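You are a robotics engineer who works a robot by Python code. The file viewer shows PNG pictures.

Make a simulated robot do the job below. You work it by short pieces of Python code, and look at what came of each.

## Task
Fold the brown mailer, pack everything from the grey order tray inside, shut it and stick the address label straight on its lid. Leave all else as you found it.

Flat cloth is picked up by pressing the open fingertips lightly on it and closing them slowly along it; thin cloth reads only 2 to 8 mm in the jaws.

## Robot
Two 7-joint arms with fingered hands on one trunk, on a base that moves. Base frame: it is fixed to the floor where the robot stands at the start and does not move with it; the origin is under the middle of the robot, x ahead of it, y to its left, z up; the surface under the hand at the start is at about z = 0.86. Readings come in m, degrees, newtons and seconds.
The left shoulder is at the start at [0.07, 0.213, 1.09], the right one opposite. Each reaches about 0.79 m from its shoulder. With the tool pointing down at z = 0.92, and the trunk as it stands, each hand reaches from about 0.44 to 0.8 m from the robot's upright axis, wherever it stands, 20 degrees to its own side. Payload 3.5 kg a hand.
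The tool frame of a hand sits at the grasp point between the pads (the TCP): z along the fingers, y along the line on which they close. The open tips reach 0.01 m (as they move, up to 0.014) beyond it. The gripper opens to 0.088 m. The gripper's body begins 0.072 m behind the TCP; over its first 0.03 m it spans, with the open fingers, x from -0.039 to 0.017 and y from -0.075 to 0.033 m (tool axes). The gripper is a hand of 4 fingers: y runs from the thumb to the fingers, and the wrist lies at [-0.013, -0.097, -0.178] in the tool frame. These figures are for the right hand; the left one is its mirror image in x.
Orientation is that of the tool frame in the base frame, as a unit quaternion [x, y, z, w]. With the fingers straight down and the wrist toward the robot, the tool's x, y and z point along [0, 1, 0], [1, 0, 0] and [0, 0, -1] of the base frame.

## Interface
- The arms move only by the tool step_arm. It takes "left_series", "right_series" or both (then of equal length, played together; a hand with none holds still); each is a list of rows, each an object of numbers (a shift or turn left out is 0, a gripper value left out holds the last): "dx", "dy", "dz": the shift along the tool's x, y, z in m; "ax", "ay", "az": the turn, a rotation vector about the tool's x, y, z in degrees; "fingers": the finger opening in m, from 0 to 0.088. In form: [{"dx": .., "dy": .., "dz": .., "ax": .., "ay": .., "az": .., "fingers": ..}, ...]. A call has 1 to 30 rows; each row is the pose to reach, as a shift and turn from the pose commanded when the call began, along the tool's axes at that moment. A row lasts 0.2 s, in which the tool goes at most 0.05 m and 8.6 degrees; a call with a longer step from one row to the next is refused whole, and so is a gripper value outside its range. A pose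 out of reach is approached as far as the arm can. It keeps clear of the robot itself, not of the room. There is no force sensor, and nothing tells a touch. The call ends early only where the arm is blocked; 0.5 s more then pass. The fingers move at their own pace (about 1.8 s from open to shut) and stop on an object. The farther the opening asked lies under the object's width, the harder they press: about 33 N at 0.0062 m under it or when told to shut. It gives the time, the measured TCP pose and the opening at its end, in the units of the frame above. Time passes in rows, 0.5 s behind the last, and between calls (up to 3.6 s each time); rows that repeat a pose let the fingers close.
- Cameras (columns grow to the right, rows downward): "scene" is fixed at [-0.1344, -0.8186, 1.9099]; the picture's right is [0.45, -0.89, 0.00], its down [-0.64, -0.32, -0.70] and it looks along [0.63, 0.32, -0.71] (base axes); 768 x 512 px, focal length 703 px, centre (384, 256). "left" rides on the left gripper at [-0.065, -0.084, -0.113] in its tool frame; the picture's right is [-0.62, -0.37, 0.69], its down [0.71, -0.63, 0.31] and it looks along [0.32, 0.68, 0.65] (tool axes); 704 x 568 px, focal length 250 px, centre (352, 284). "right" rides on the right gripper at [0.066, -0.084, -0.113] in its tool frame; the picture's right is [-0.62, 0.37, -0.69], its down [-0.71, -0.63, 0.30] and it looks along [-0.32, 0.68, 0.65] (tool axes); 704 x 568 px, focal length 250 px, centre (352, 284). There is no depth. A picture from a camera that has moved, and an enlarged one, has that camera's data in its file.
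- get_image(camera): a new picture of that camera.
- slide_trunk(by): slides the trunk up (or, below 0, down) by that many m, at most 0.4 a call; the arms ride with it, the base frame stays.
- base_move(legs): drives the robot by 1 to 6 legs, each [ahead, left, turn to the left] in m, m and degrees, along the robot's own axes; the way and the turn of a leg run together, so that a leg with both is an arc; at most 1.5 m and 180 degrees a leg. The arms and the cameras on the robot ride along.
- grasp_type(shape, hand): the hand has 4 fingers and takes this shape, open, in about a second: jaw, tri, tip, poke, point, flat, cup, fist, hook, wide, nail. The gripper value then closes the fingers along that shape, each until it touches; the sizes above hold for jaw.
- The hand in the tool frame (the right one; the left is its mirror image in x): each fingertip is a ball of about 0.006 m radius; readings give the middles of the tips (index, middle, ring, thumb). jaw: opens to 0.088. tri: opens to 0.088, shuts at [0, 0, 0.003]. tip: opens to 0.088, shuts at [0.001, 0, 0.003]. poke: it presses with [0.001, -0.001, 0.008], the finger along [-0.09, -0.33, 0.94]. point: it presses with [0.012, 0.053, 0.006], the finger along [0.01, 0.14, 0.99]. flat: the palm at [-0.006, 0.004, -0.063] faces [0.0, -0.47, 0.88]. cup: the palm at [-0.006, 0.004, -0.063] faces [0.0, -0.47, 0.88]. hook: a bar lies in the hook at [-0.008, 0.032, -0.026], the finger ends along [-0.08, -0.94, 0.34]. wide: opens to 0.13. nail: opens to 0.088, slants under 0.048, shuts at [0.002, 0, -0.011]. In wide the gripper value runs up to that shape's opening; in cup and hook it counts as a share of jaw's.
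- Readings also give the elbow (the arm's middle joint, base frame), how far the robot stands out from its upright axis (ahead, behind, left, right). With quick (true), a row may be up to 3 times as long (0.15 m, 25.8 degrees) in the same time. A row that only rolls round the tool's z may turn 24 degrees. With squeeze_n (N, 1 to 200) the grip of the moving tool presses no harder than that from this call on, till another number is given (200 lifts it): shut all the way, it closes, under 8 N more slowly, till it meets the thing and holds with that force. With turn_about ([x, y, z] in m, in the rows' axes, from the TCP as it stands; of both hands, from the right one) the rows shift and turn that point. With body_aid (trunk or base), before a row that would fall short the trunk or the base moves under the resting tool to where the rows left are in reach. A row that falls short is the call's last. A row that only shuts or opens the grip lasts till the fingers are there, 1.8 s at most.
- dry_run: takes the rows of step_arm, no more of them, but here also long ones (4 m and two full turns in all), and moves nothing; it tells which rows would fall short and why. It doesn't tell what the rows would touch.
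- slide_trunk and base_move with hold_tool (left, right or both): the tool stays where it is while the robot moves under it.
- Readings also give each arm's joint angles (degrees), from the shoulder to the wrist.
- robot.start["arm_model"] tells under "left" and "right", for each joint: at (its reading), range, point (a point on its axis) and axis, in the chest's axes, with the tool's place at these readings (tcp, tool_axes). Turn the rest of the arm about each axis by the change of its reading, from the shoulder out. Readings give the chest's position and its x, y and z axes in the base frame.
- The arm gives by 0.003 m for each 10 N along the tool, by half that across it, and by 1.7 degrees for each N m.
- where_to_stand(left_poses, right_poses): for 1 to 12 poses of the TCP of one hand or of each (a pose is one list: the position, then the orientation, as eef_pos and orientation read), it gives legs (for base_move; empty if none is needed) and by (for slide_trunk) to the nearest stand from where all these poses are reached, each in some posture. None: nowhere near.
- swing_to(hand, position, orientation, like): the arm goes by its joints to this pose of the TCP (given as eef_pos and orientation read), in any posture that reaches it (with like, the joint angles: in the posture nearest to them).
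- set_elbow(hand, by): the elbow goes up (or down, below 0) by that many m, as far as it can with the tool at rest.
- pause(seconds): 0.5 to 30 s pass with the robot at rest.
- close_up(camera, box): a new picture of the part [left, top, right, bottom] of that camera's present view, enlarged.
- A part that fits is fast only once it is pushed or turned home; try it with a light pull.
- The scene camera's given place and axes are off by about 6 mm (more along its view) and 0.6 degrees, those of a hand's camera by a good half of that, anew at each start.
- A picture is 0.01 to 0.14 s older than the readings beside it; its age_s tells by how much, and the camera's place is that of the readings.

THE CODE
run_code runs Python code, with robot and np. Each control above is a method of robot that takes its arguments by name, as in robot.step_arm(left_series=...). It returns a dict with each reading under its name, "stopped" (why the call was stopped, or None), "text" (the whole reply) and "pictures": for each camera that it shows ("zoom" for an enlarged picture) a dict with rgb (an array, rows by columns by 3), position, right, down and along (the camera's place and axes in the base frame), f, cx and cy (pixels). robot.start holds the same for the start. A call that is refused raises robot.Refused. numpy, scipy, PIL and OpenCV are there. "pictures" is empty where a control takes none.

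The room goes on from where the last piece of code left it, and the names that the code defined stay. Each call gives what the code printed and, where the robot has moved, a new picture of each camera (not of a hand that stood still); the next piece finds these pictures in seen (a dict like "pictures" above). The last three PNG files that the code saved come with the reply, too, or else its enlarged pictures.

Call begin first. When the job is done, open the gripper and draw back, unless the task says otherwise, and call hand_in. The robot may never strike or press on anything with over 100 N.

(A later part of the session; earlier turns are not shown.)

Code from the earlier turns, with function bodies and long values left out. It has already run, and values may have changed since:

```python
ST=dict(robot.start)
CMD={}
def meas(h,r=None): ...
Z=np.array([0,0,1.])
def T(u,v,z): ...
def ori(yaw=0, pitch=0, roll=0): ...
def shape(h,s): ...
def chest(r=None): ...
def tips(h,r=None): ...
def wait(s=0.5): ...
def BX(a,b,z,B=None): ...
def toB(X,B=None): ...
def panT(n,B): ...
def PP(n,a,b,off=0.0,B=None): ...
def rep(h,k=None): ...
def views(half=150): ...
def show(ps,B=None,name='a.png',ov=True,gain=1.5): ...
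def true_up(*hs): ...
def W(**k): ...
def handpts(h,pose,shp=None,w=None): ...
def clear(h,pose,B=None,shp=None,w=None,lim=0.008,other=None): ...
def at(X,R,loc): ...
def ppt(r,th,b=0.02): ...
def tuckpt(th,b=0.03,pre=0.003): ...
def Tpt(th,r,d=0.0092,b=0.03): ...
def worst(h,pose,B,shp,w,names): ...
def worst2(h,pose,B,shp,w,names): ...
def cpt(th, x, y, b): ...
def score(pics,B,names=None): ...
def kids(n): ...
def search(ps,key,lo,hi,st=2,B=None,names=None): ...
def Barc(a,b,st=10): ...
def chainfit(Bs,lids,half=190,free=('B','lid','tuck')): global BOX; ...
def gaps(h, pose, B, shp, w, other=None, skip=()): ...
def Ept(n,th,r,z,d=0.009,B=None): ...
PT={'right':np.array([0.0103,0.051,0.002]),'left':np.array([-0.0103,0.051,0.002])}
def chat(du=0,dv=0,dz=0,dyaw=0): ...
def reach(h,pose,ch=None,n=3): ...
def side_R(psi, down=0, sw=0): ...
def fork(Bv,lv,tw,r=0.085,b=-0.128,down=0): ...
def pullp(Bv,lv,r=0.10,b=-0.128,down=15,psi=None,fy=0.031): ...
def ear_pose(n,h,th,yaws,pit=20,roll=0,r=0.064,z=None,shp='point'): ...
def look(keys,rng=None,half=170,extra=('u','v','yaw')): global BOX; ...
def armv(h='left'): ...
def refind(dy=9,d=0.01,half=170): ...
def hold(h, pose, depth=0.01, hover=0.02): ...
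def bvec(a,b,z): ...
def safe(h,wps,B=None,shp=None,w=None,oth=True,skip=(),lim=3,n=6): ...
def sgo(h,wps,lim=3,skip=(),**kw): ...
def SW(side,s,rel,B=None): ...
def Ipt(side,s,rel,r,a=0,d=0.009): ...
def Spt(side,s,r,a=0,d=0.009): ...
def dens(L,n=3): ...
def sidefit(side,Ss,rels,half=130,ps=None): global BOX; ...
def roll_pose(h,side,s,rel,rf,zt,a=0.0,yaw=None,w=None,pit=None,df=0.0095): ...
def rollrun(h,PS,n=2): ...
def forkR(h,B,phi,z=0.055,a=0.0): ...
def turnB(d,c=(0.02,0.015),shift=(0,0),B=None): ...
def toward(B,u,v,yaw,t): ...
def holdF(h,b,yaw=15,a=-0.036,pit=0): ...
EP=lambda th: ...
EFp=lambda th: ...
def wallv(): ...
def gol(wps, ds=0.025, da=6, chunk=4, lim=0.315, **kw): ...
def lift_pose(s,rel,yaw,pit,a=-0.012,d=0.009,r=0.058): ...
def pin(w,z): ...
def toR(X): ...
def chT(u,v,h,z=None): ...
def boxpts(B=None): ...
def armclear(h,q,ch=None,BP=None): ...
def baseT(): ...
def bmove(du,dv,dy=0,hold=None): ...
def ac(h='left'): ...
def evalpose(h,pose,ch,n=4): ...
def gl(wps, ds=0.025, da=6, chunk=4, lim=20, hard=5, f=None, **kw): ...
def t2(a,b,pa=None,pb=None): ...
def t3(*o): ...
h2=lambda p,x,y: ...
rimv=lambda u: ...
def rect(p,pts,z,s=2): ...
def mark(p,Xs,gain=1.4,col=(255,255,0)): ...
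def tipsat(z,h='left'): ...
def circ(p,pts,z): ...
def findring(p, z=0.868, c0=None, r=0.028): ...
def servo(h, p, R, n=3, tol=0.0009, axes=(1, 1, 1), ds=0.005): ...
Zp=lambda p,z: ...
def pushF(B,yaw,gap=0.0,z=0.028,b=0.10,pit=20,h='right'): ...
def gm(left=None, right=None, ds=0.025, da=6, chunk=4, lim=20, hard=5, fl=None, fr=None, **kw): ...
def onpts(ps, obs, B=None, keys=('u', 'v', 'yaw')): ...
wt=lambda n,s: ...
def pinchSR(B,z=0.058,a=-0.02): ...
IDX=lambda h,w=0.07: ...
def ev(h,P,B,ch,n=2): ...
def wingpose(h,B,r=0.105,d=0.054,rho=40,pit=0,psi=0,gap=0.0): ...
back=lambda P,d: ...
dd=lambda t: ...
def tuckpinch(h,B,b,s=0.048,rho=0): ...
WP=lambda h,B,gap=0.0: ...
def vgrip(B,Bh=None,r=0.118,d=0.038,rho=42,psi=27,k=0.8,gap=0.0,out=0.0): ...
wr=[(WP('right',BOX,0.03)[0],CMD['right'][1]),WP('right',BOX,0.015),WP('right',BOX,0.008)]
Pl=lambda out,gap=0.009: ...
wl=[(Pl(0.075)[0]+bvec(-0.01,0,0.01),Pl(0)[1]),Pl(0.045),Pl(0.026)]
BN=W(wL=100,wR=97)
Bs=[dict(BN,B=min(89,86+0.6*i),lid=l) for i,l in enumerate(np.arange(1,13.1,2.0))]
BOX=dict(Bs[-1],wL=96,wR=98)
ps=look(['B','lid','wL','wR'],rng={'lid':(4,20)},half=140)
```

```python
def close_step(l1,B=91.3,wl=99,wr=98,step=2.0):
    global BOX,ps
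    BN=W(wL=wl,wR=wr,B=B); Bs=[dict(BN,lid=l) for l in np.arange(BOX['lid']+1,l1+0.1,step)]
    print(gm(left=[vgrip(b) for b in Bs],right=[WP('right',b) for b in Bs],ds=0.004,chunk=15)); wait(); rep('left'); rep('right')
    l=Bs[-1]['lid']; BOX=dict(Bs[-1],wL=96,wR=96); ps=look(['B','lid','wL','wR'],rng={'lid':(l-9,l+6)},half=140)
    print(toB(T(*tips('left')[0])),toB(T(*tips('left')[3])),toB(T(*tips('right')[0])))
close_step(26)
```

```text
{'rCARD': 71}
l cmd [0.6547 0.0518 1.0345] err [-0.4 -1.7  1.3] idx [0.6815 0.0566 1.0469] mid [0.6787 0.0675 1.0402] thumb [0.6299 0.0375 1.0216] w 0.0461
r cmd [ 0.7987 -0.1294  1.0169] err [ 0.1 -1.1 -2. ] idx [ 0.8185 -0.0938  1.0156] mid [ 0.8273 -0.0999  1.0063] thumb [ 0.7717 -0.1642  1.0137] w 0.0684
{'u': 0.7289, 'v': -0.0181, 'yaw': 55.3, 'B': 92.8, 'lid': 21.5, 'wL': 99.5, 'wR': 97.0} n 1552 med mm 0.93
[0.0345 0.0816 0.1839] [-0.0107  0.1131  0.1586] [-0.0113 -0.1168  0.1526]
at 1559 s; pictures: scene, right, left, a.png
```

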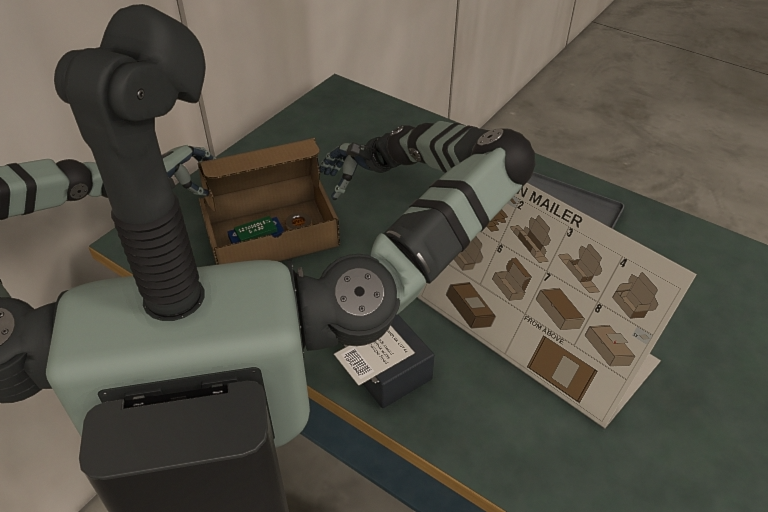

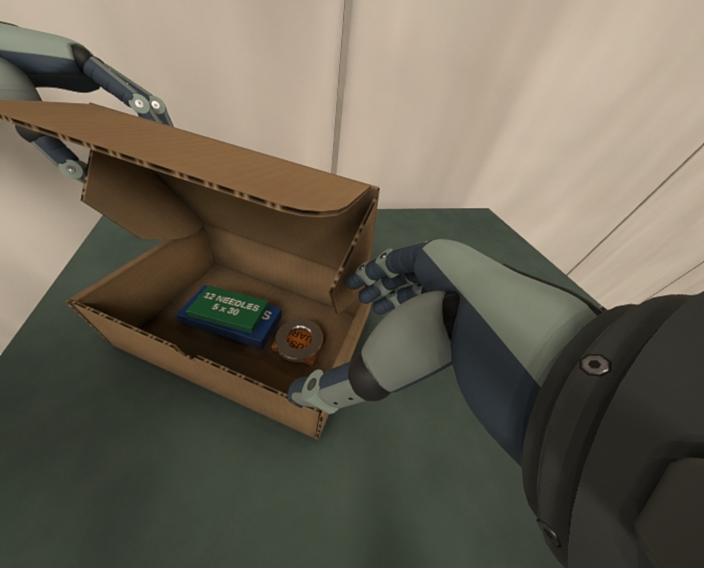

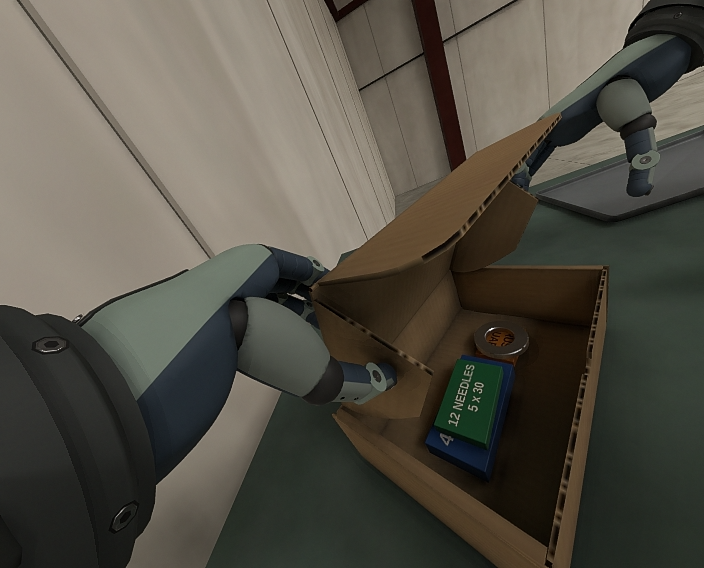

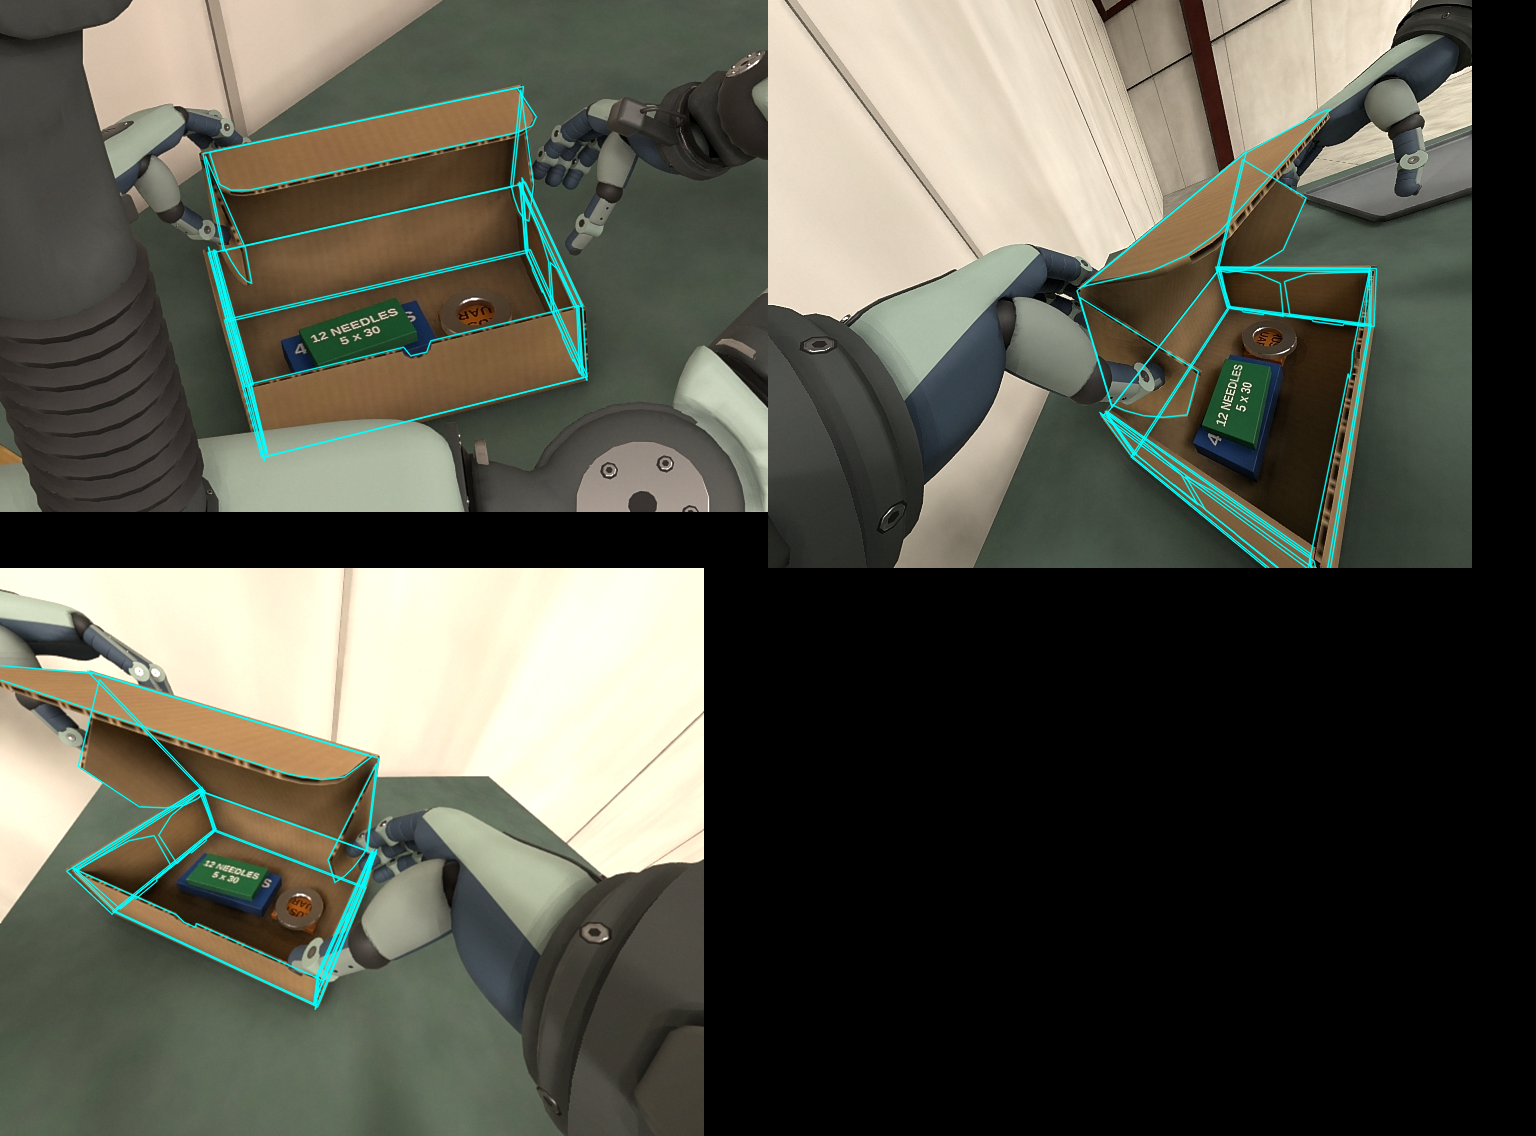

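```python
WP=lambda h,B,gap=0.0:wingpose(h,B,r=0.115,d=0.036,gap=gap)
close_step(37,B=92.5)
if abs(BOX['lid']-36)<7 and min(BOX['wL'],BOX['wR'])>88: close_step(52,B=92.5)
```

```text
{'rCARD': 61}
l cmd [0.6376 0.0301 1.0191] err [-0.6 -0.6 -0.6] idx [0.6619 0.0345 1.0323] mid [0.6599 0.0471 1.0275] thumb [0.6146 0.0185 1.0029] w 0.0454
r cmd [ 0.7918 -0.1414  1.0021] err [ 1.3 -0.9 -0.4] idx [ 0.8118 -0.1048  1.0028] mid [ 0.8205 -0.1107  0.9929] thumb [ 0.7672 -0.1769  1.0007] w 0.0682
{'u': 0.7244, 'v': -0.0207, 'yaw': 57.2, 'B': 90.9, 'lid': 36.2, 'wL': 98.3, 'wR': 96.1} n 1373 med mm 1.11
[0.0125 0.0825 0.1693] [-0.0265  0.1135  0.1399] [-0.0233 -0.1191  0.1398]
{'rCARD': 47}
l cmd [0.6212 0.0085 0.9949] err [-1.3 -2.5 -1. ] idx [0.6439 0.0093 1.0107] mid [0.6409 0.0222 1.0083] thumb [ 0.6004 -0.0028  0.9724] w 0.0465
r cmd [ 0.7839 -0.1533  0.9742] err [ 0.4 -1.3  0.8] idx [ 0.8016 -0.1165  0.9744] mid [ 0.8109 -0.1222  0.9663] thumb [ 0.7593 -0.1898  0.9739] w 0.0705
{'u': 0.7203, 'v': -0.0238, 'yaw': 59.0, 'B': 88.2, 'lid': 55.3, 'wL': 101.3, 'wR': 96.2} n 1245 med mm 1.04
[-0.011   0.0825  0.1477] [-0.0438  0.1136  0.1094] [-0.0375 -0.1174  0.1114]
at 1569 s; pictures: scene, right, left, a.png
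```

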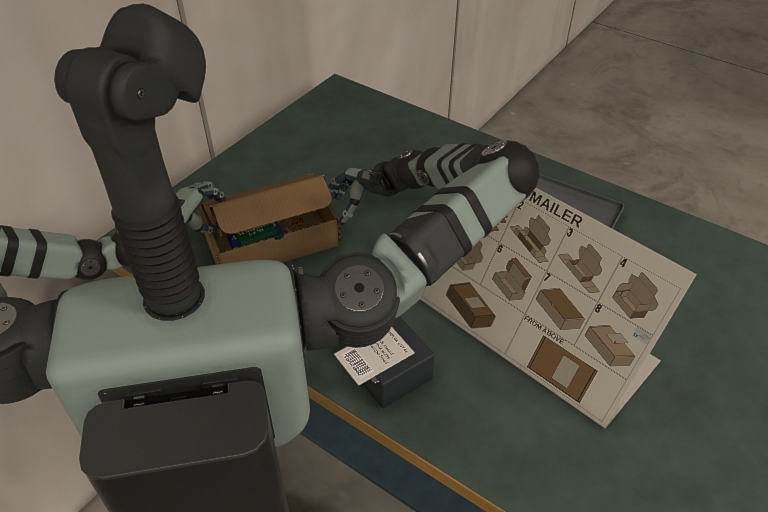

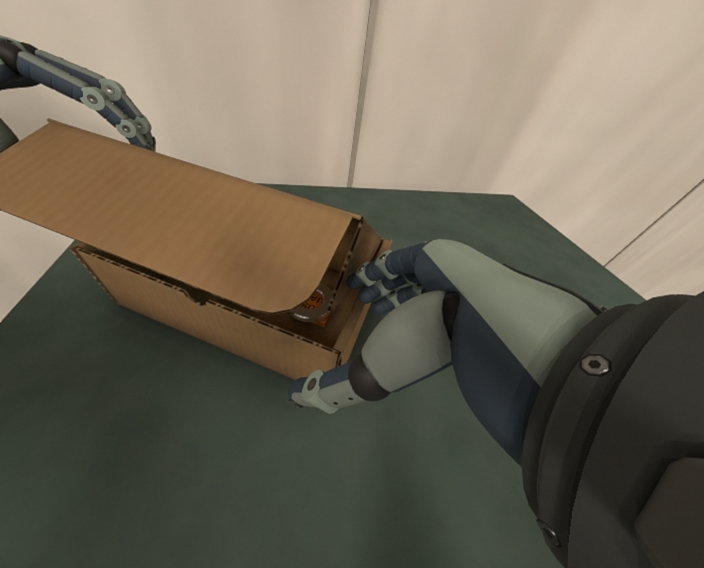

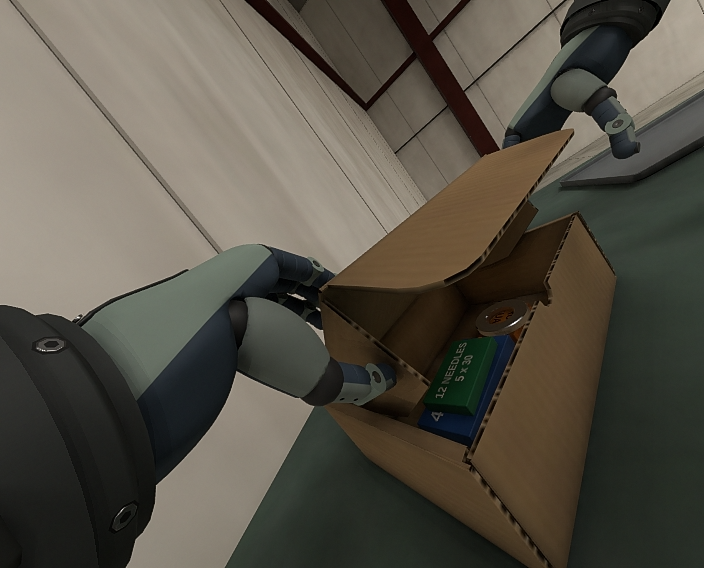

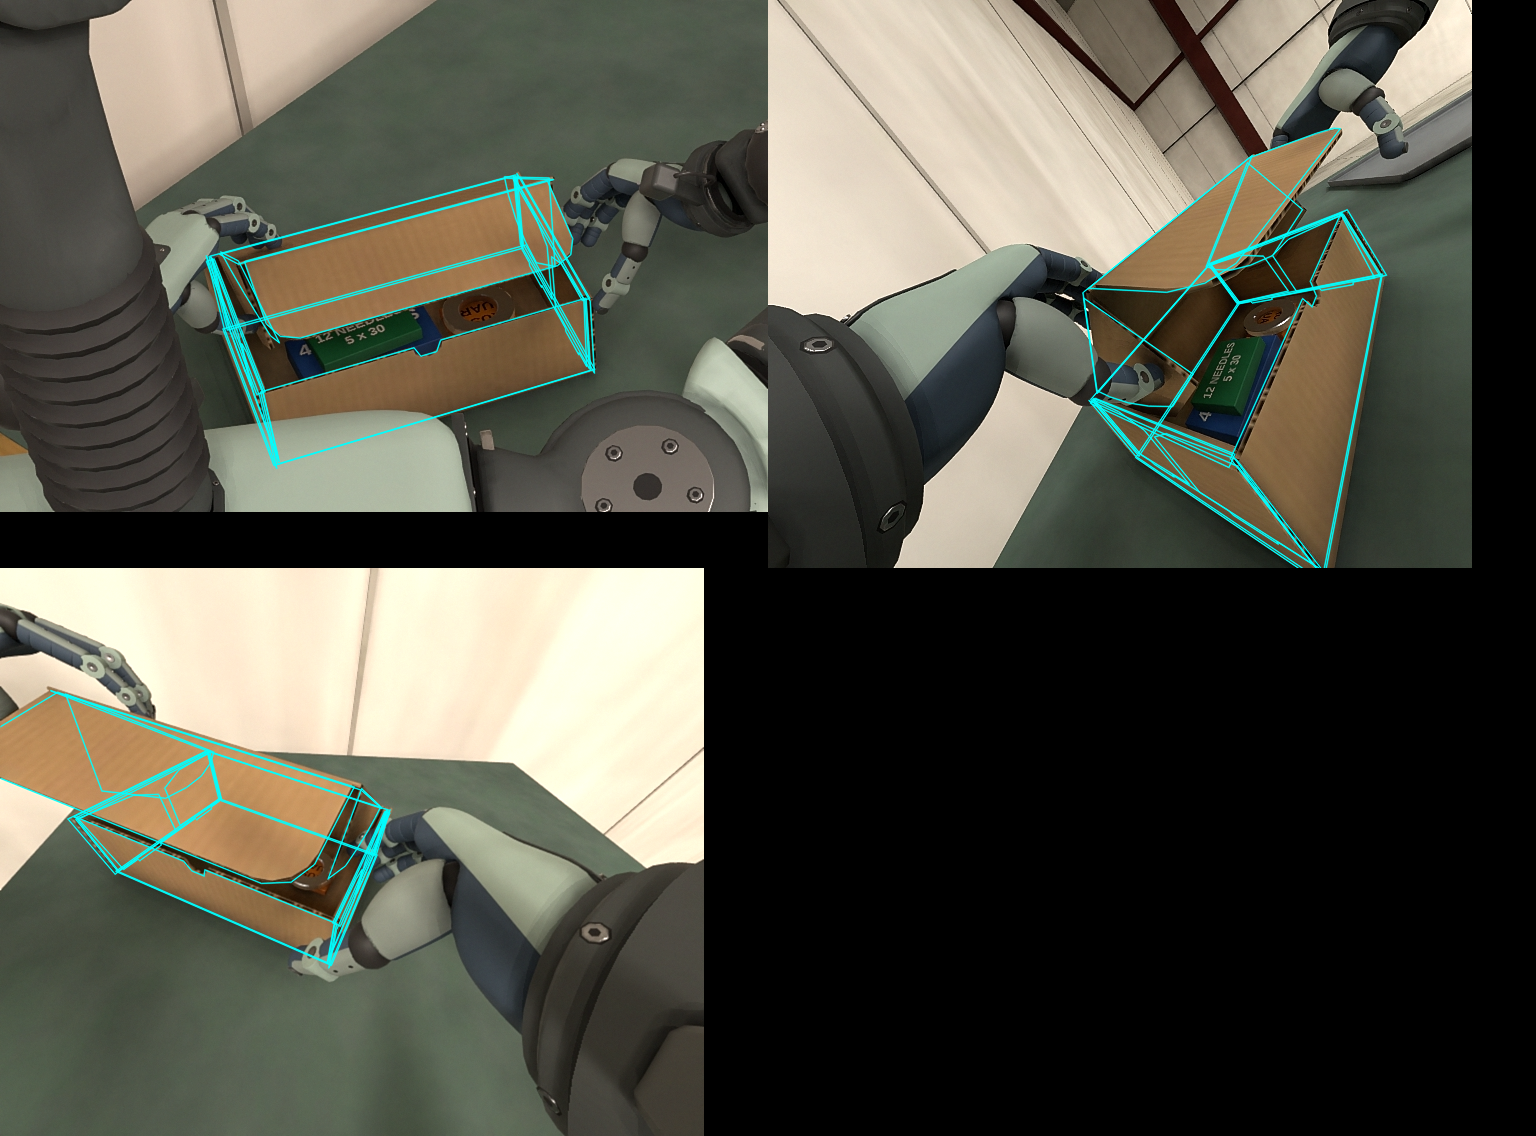

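```python
pl,Rl=CMD['left']; pr,Rr=CMD['right']
print(gm(left=(pl+bvec(0,0.012,0),Rl),right=(pr+bvec(0,-0.015,0.0),Rr),ds=0.004)); wait()
print(gm(right=[(pr+bvec(0,-0.025,0.02),Rr),(BX(-0.06,-0.13,0.19),ori(BOX['yaw'],15,20))],ds=0.015))
nl=-panT('lid',BOX)[0][:,2]
print(gm(left=(CMD['left'][0]+nl*0.008,Rl),ds=0.004)); wait(1)
BOX.update(wL=89,wR=89); ps=look(['B','lid','tuck'],rng={'lid':(44,60)},half=140); print(clear('left',meas('left'),lim=0.02))
```

```text
{'rCARD': 36}
{'rCARD': 70}
{}
{'u': 0.7188, 'v': -0.0247, 'yaw': 59.5, 'B': 89.1, 'lid': 50.1, 'tuck': 56.6} n 1312 med mm 1.02
{'midtip-lid': 5, 'ringtip-lid': 10, 'mid-lid': 17, 'idxtip-lid': 0, 'idx-lid': 8, 'thumbtip-wL': 2, 'midtip-wL': 10, 'thumb-wL': 15, 'ringtip-wL': 12, 'idxtip-wL': 13, 'idx-wL': 13}
at 1575 s; pictures: scene, right, left, a.png
```

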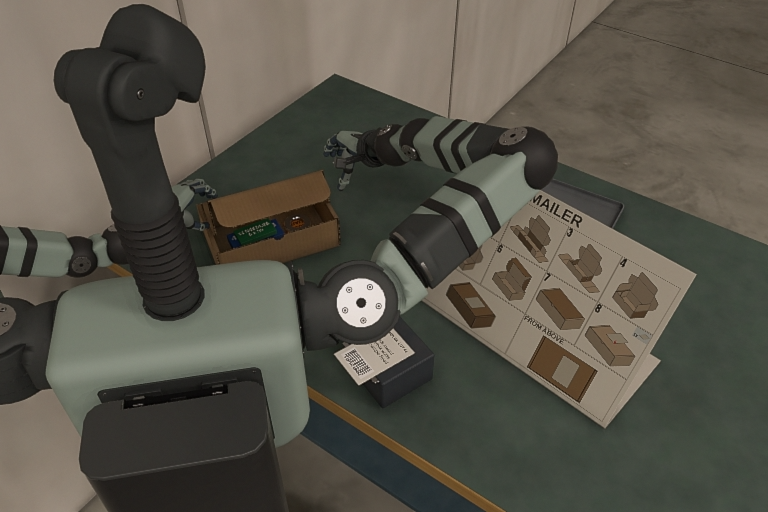

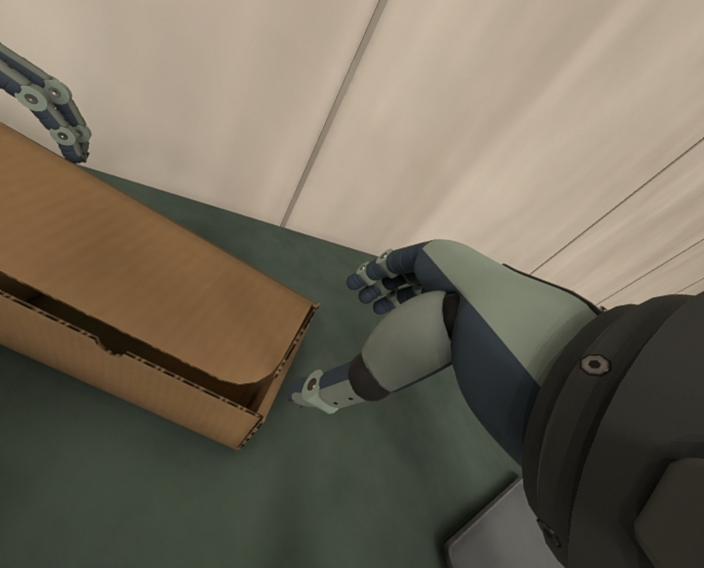

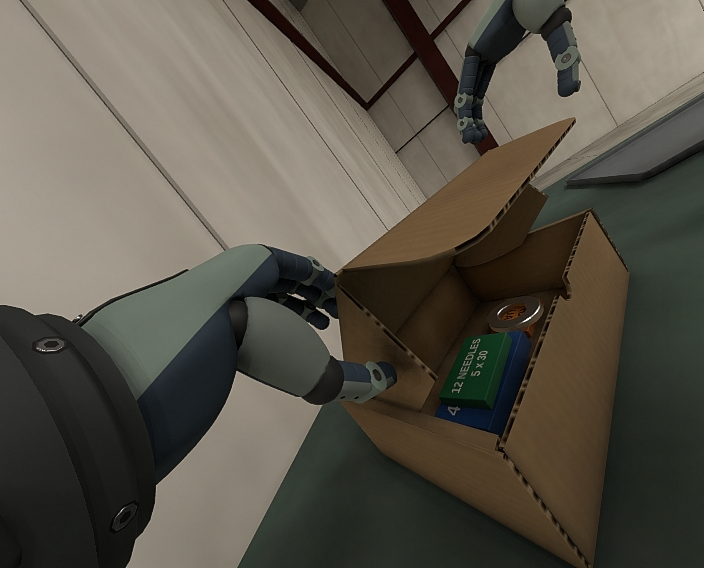

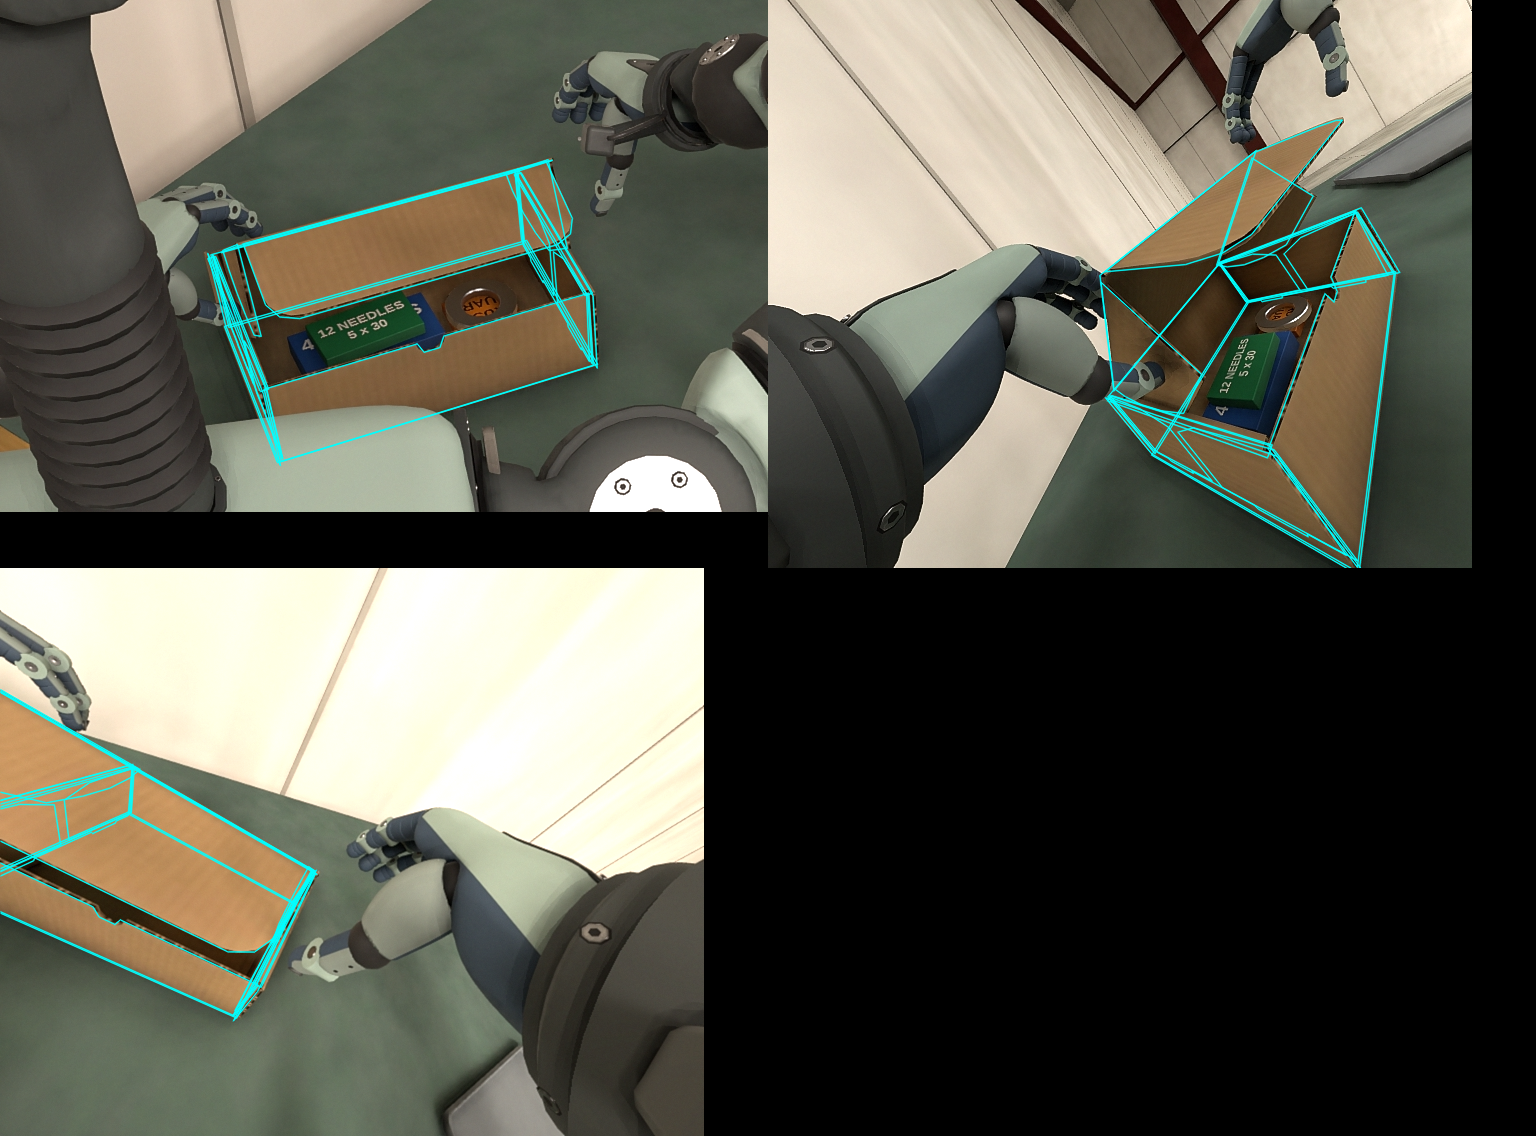

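```python
print(gm(left=(CMD['left'][0]-nl*0.006,Rl),ds=0.004)); BOX['lid']=53
shape('right','point'); wait(0.5); rep('left'); PTR=np.array(ST['right_fingertips'][0]); print(PTR)
def lidpose(h,B,r,b,yaw,pit,roll=0,gap=0.0,loc=None):
    return at(PP('lid',0.1535+r,b,-(0.003+0.0055+gap),B),ori(B['yaw']+yaw,pit,roll),PT[h] if loc is None else loc)
ps=look(['B','lid','tuck'],rng={'lid':(40,62)},half=140)
P=lidpose('right',BOX,0.135,-0.03,10,0); wr=[(P[0]+Z*0.06,P[1]),lidpose('right',BOX,0.135,-0.03,10,0,gap=0.008)]
print(clear('right',P,lim=0.015,other=handpts('left',meas('left'))),ev('right',P,BOX,chest()))
print(safe('right',wr,n=10)); print(gm(right=wr,ds=0.015)); true_up('right')
print(gm(right=lidpose('right',BOX,0.135,-0.03,10,0,gap=-0.002),ds=0.004)); wait(); rep('right'); show(views(140))
```

```text
{}
l cmd [0.6115 0.0157 0.9965] err [-0.7 -1.3 -0.8] idx [0.6348 0.0177 1.013 ] mid [0.6319 0.0306 1.0101] thumb [0.5927 0.0063 0.9749] w 0.0457
[0.0123 0.0534 0.0002]
{'u': 0.7181, 'v': -0.0241, 'yaw': 59.5, 'B': 88.6, 'lid': 53.9, 'tuck': 55.5} n 1317 med mm 0.62
{'thumbtip-lid': 12, 'idxtip-lid': 0, 'ring-lid': 13, 'idx-lid': 7, 'thumbtip-tuck': 12, 'idxtip-tuck': 10, 'ring-tuck': 13, 'idx-tuck': 10} (33, 111, 'BOX', 160)
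(7, 'idxtip-lid')
{}
{}
r cmd [ 0.7238 -0.111   1.025 ] err [ 1.7  0.8 -1.6] idx [ 0.7325 -0.0559  1.0233] mid [ 0.7315 -0.1183  1.0724] thumb [ 0.7196 -0.0814  1.0464] w 0.0
at 1585 s; pictures: scene, right, left, a.png
```

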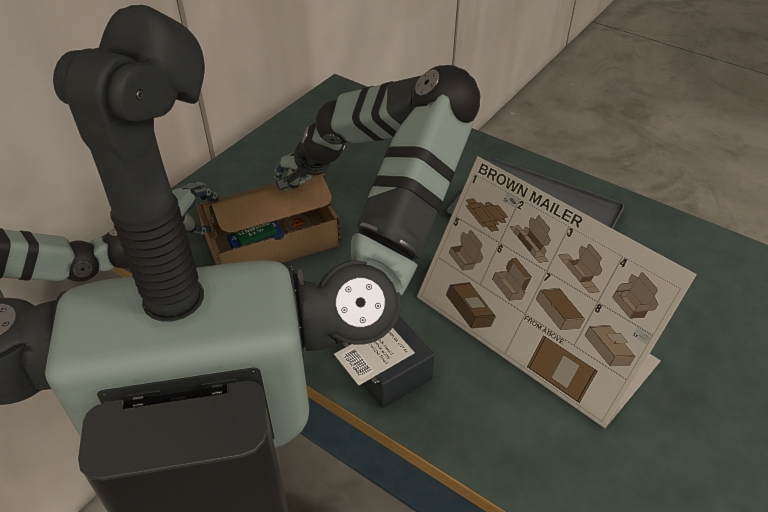

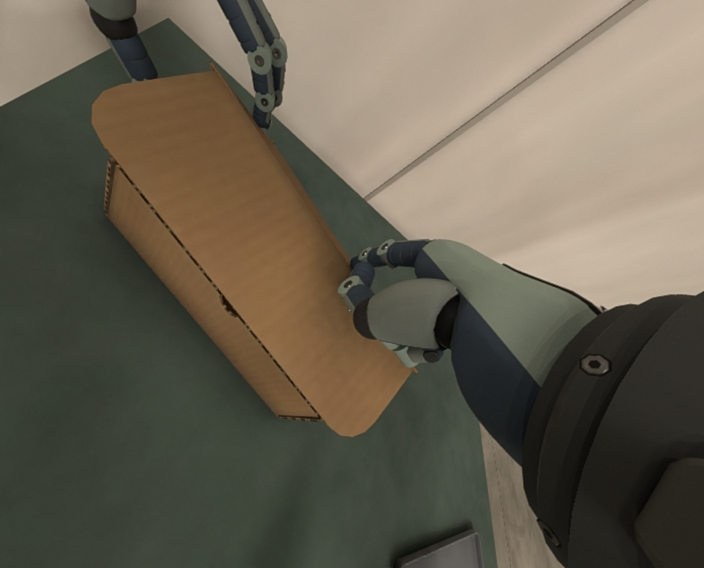

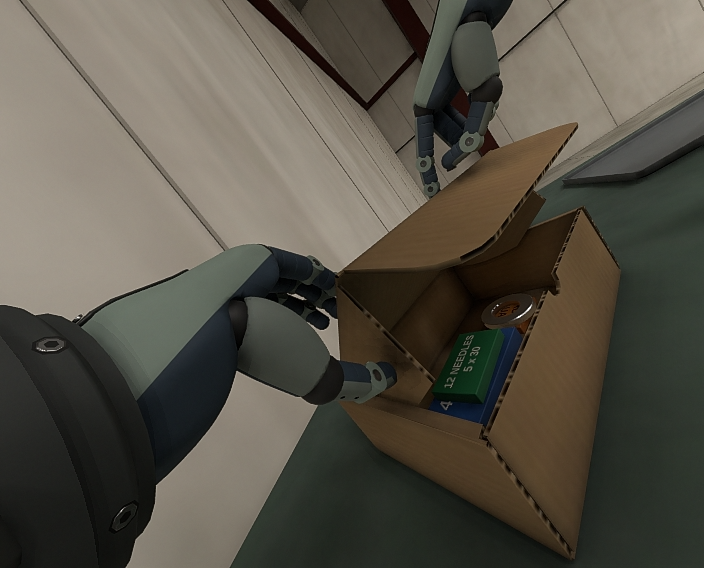

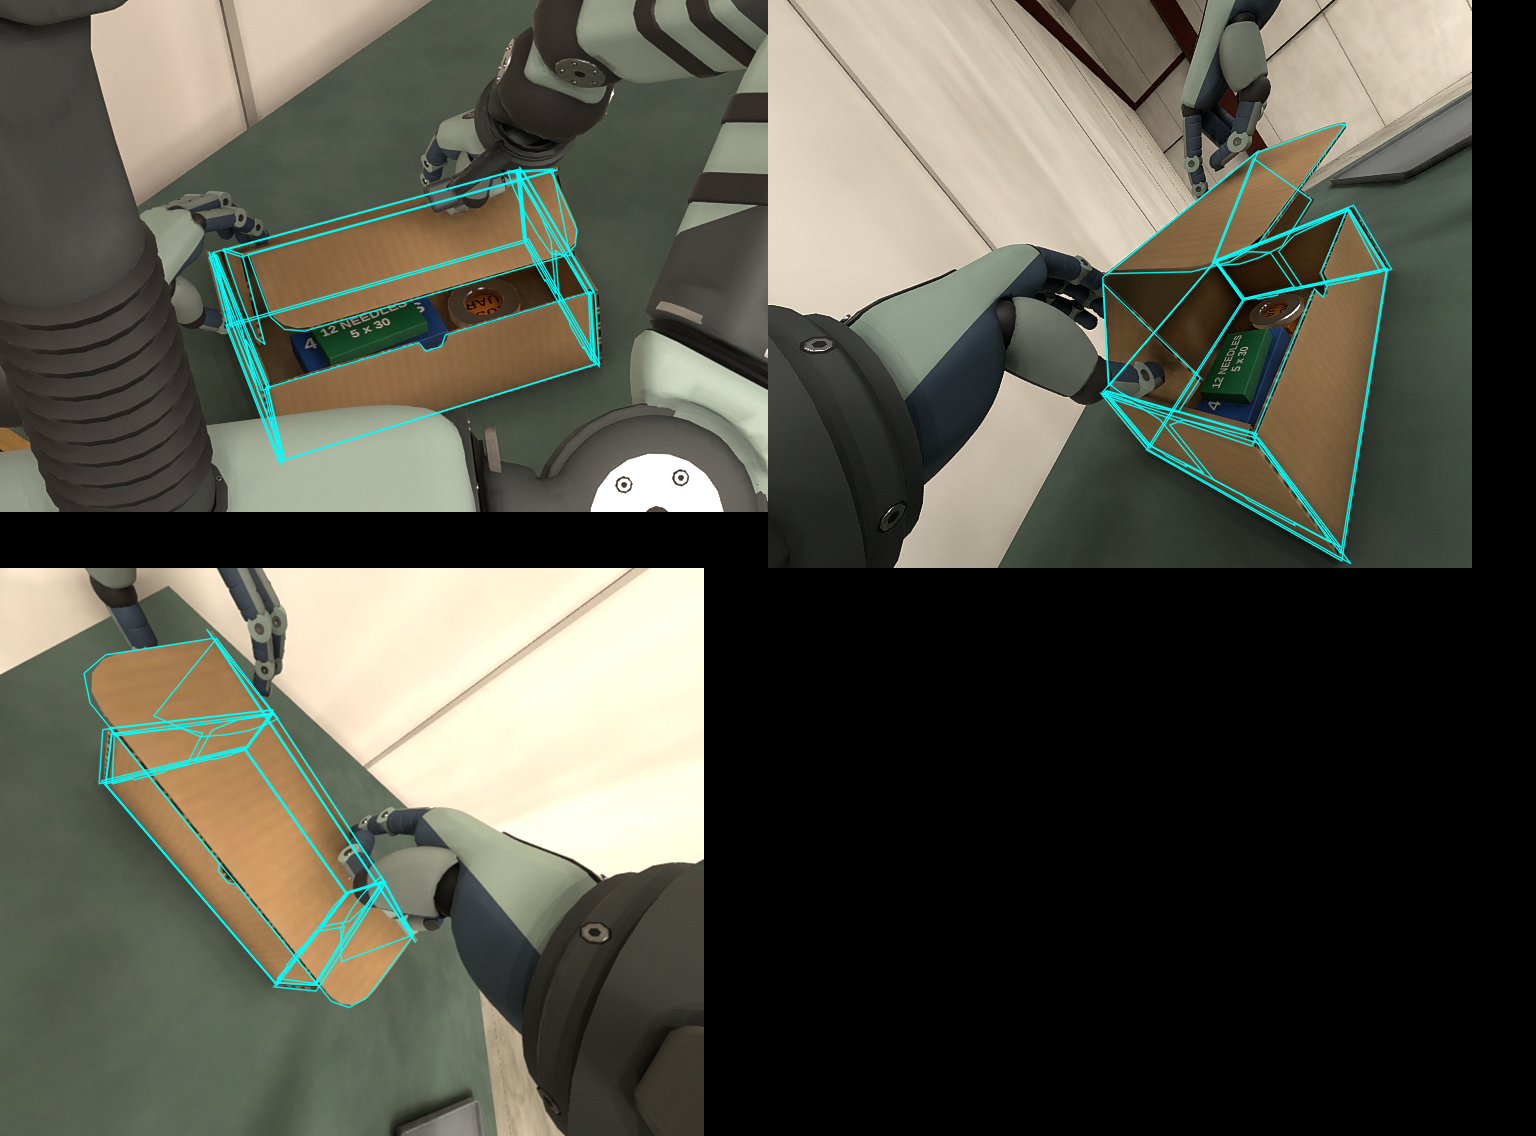

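```python
pl,Rl=CMD['left']
print(gm(left=[(pl+nl*0.008+bvec(0,0.005,0),Rl),(pl+nl*0.015+bvec(0,0.05,0),Rl),(BX(0.0,0.2,0.2),ori(BOX['yaw']-45,15,-15))],ds=0.015))
shape('left','point'); wait(0.5); PTL=np.array(ST['left_fingertips'][0]); print(PTL); rep('right')
PT['left']=(PT['left']+PTL)/2; PT['right']=(PT['right']+PTR)/2
LP=lambda B,gap=0.0:lidpose('left',B,0.068,0.03,-62,18,gap=gap)
for l in (54,70,90):
    B=W(lid=l); print(l,clear('left',LP(B),B,lim=0.02,other=handpts('right',meas('right'))),ev('left',LP(B),B,chest()))
wl=[(LP(BOX,0.01)[0]+Z*0.06+bvec(0,0.03,0),LP(BOX)[1]),LP(BOX,0.012)]
print(safe('left',wl,n=10)); print(gm(left=wl,ds=0.015)); true_up('left')
ps=look(['B','lid','tuck'],rng={'lid':(45,62)},half=140)
```

```text
{}
[-0.012   0.0528 -0.0001]
r cmd [ 0.7238 -0.111   1.025 ] err [ 1.6  1.1 -1.4] idx [ 0.7326 -0.0556  1.0235] mid [ 0.7313 -0.118   1.0726] thumb [ 0.7196 -0.081   1.0466] w 0.0804
54 {'thumbtip-lid': -3, 'midtip-lid': 2, 'ring-lid': 9, 'thumbbase-lid': -5, 'thumb-lid': -4, 'ringtip-lid': 10, 'mid-lid': 2, 'idxtip-lid': -1, 'idx-lid': 5, 'midtip-wL': 15, 'ring-wL': 19, 'thumbbase-wL': 7, 'thumb-wL': 16, 'ringtip-wL': 19, 'mid-wL': 18} (45, 91, 'BOX', 82)
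70 {'thumbtip-lid': 7, 'midtip-lid': 6, 'ring-lid': 10, 'thumbbase-lid': 9, 'thumb-lid': 7, 'ringtip-lid': 11, 'mid-lid': 5, 'idxtip-lid': -2, 'idx-lid': 7, 'midtip-wL': 20, 'mid-wL': 20, 'thumbbase-wL': 19} (45, 92, 'BOX', 97)
90 {'thumbtip-lid': 14, 'midtip-lid': 10, 'ring-lid': 10, 'thumb-lid': 19, 'ringtip-lid': 11, 'mid-lid': 9, 'idxtip-lid': -2, 'idx-lid': 9} (45, 92, 'BOX', 116)
(7, 'thumbbase-lid')
{'lBOX': 89}
{'u': 0.7192, 'v': -0.0234, 'yaw': 59.6, 'B': 89.3, 'lid': 53.2, 'tuck': 55.0} n 1099 med mm 0.82
at 1597 s; pictures: scene, right, left, a.png
```

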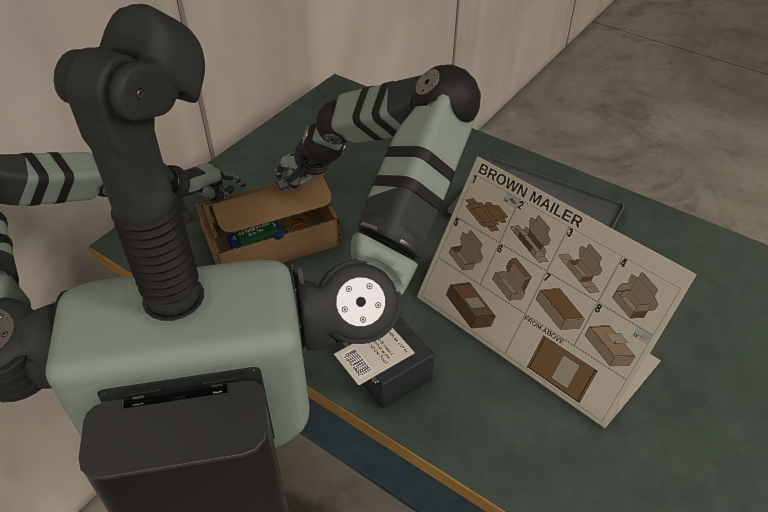

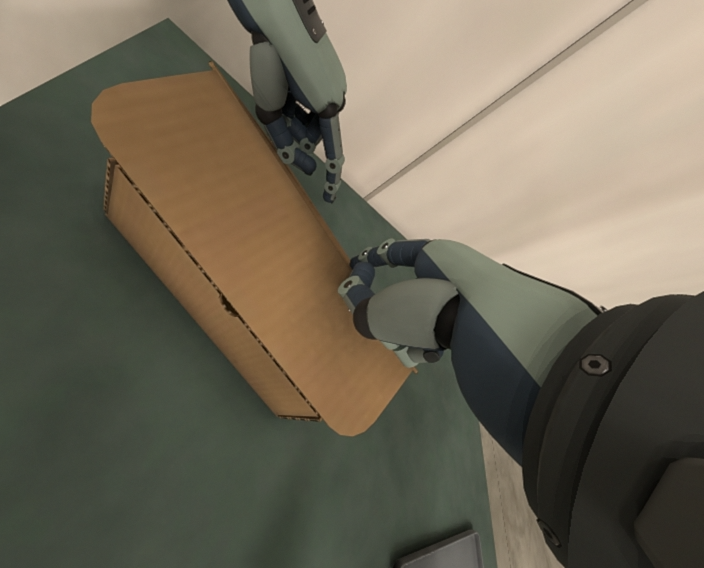

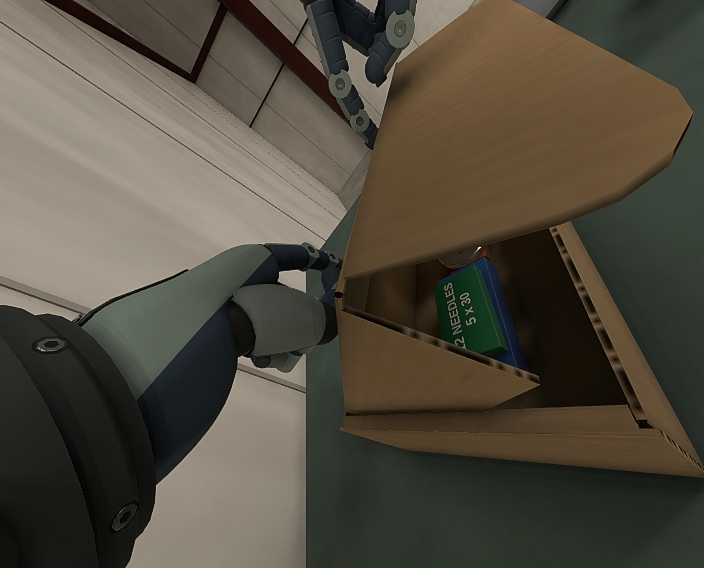

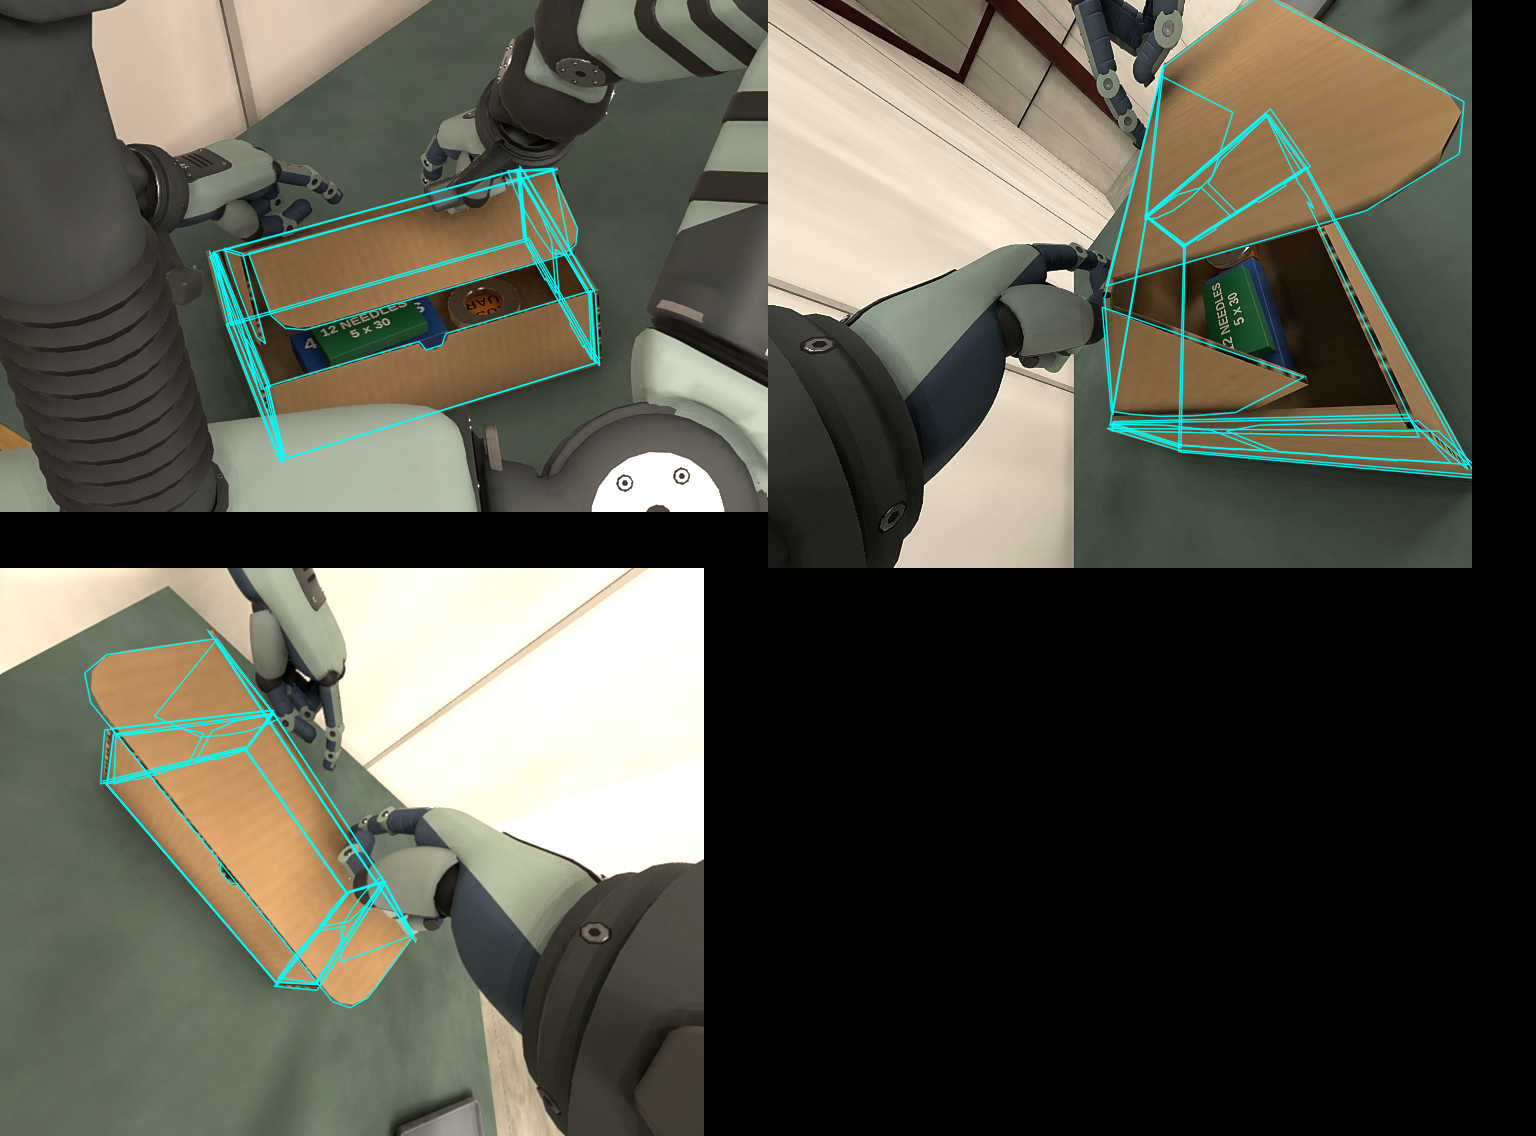

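```python
for yw,pit,ro in ((-75,10,-10),(-80,10,-15),(-70,8,-15)):
    LP=lambda B,gap=0.0:lidpose('left',B,0.068,0.03,yw,pit,ro,gap=gap)
    print(yw,pit,ro,[(gaps('left',LP(W(lid=l)),W(lid=l),'point',0,skip=('idxtip-lid','idx-lid')),ev('left',LP(W(lid=l)),W(lid=l),chest())) for l in (53,90)])
def tuckpose(B,s=0.045,b=-0.02,pit=45,yaw=8,gap=0.0): return at(PP('tuck',0.308+s,b,-(0.003+0.0055+gap),B),ori(B['yaw']+yaw,pit),PT['right'])
for l,t in ((53,55),(53,80),(53,107),(62,107),(69,107)):
    B=W(lid=l,tuck=t)
    for pit in (30,45):
        P=tuckpose(B,pit=pit); print(l,t,pit,toB(PP('tuck',0.3775,0,-0.003,B))[[0,2]].round(4),clear('right',P,B,lim=0.008),ev('right',P,B,chest()))
```

```text
-75 10 -10 [((10, 'thumbtip-lid'), (40, 69, 'BOX', 114)), ((12, 'ring-lid'), (40, 72, 'BOX', 132))]
-80 10 -15 [((13, 'thumbtip-lid'), (36, 58, 'BOX', 125)), ((9, 'ring-lid'), (39, 55, 'BOX', 128))]
-70 8 -15 [((11, 'thumbtip-lid'), (40, 70, 'BOX', 113)), ((11, 'ring-lid'), (40, 73, 'BOX', 132))]
53 55 30 [-0.1096  0.1492] {'idxtip-tuck': -2} (8, 136, 'DISP', 133)
53 55 45 [-0.1096  0.1492] {'idxtip-tuck': -2, 'idx-tuck': 7} (14, 130, 'DISP', 45)
53 80 30 [-0.0953  0.1227] {'idxtip-tuck': -1} (12, 132, 'DISP', 117)
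53 80 45 [-0.0953  0.1227] {'idxtip-tuck': -2} (18, 126, 'DISP', 28)
53 107 30 [-0.0689  0.1038] {'idxtip-tuck': -1} (16, 128, 'DISP', 107)
53 107 45 [-0.0689  0.1038] {'idxtip-tuck': -1} (9, 121, 'DISP', 54)
62 107 30 [-0.0718  0.0803] {'idxtip-tuck': 0} (18, 126, 'DISP', 78)
62 107 45 [-0.0718  0.0803] {'idxtip-tuck': -1} (23, 118, 'DISP', -7)
69 107 30 [-0.0715  0.0618] {'idxtip-F': 6, 'idxtip-tuck': 0} (20, 124, 'DISP', 54)
69 107 45 [-0.0715  0.0618] {'idxtip-F': 6, 'idxtip-tuck': -1, 'wrist-DISP': 6} (22, 115, 'DISP', -24)
at 1597 s; pictures: none, as the robot has not moved
```

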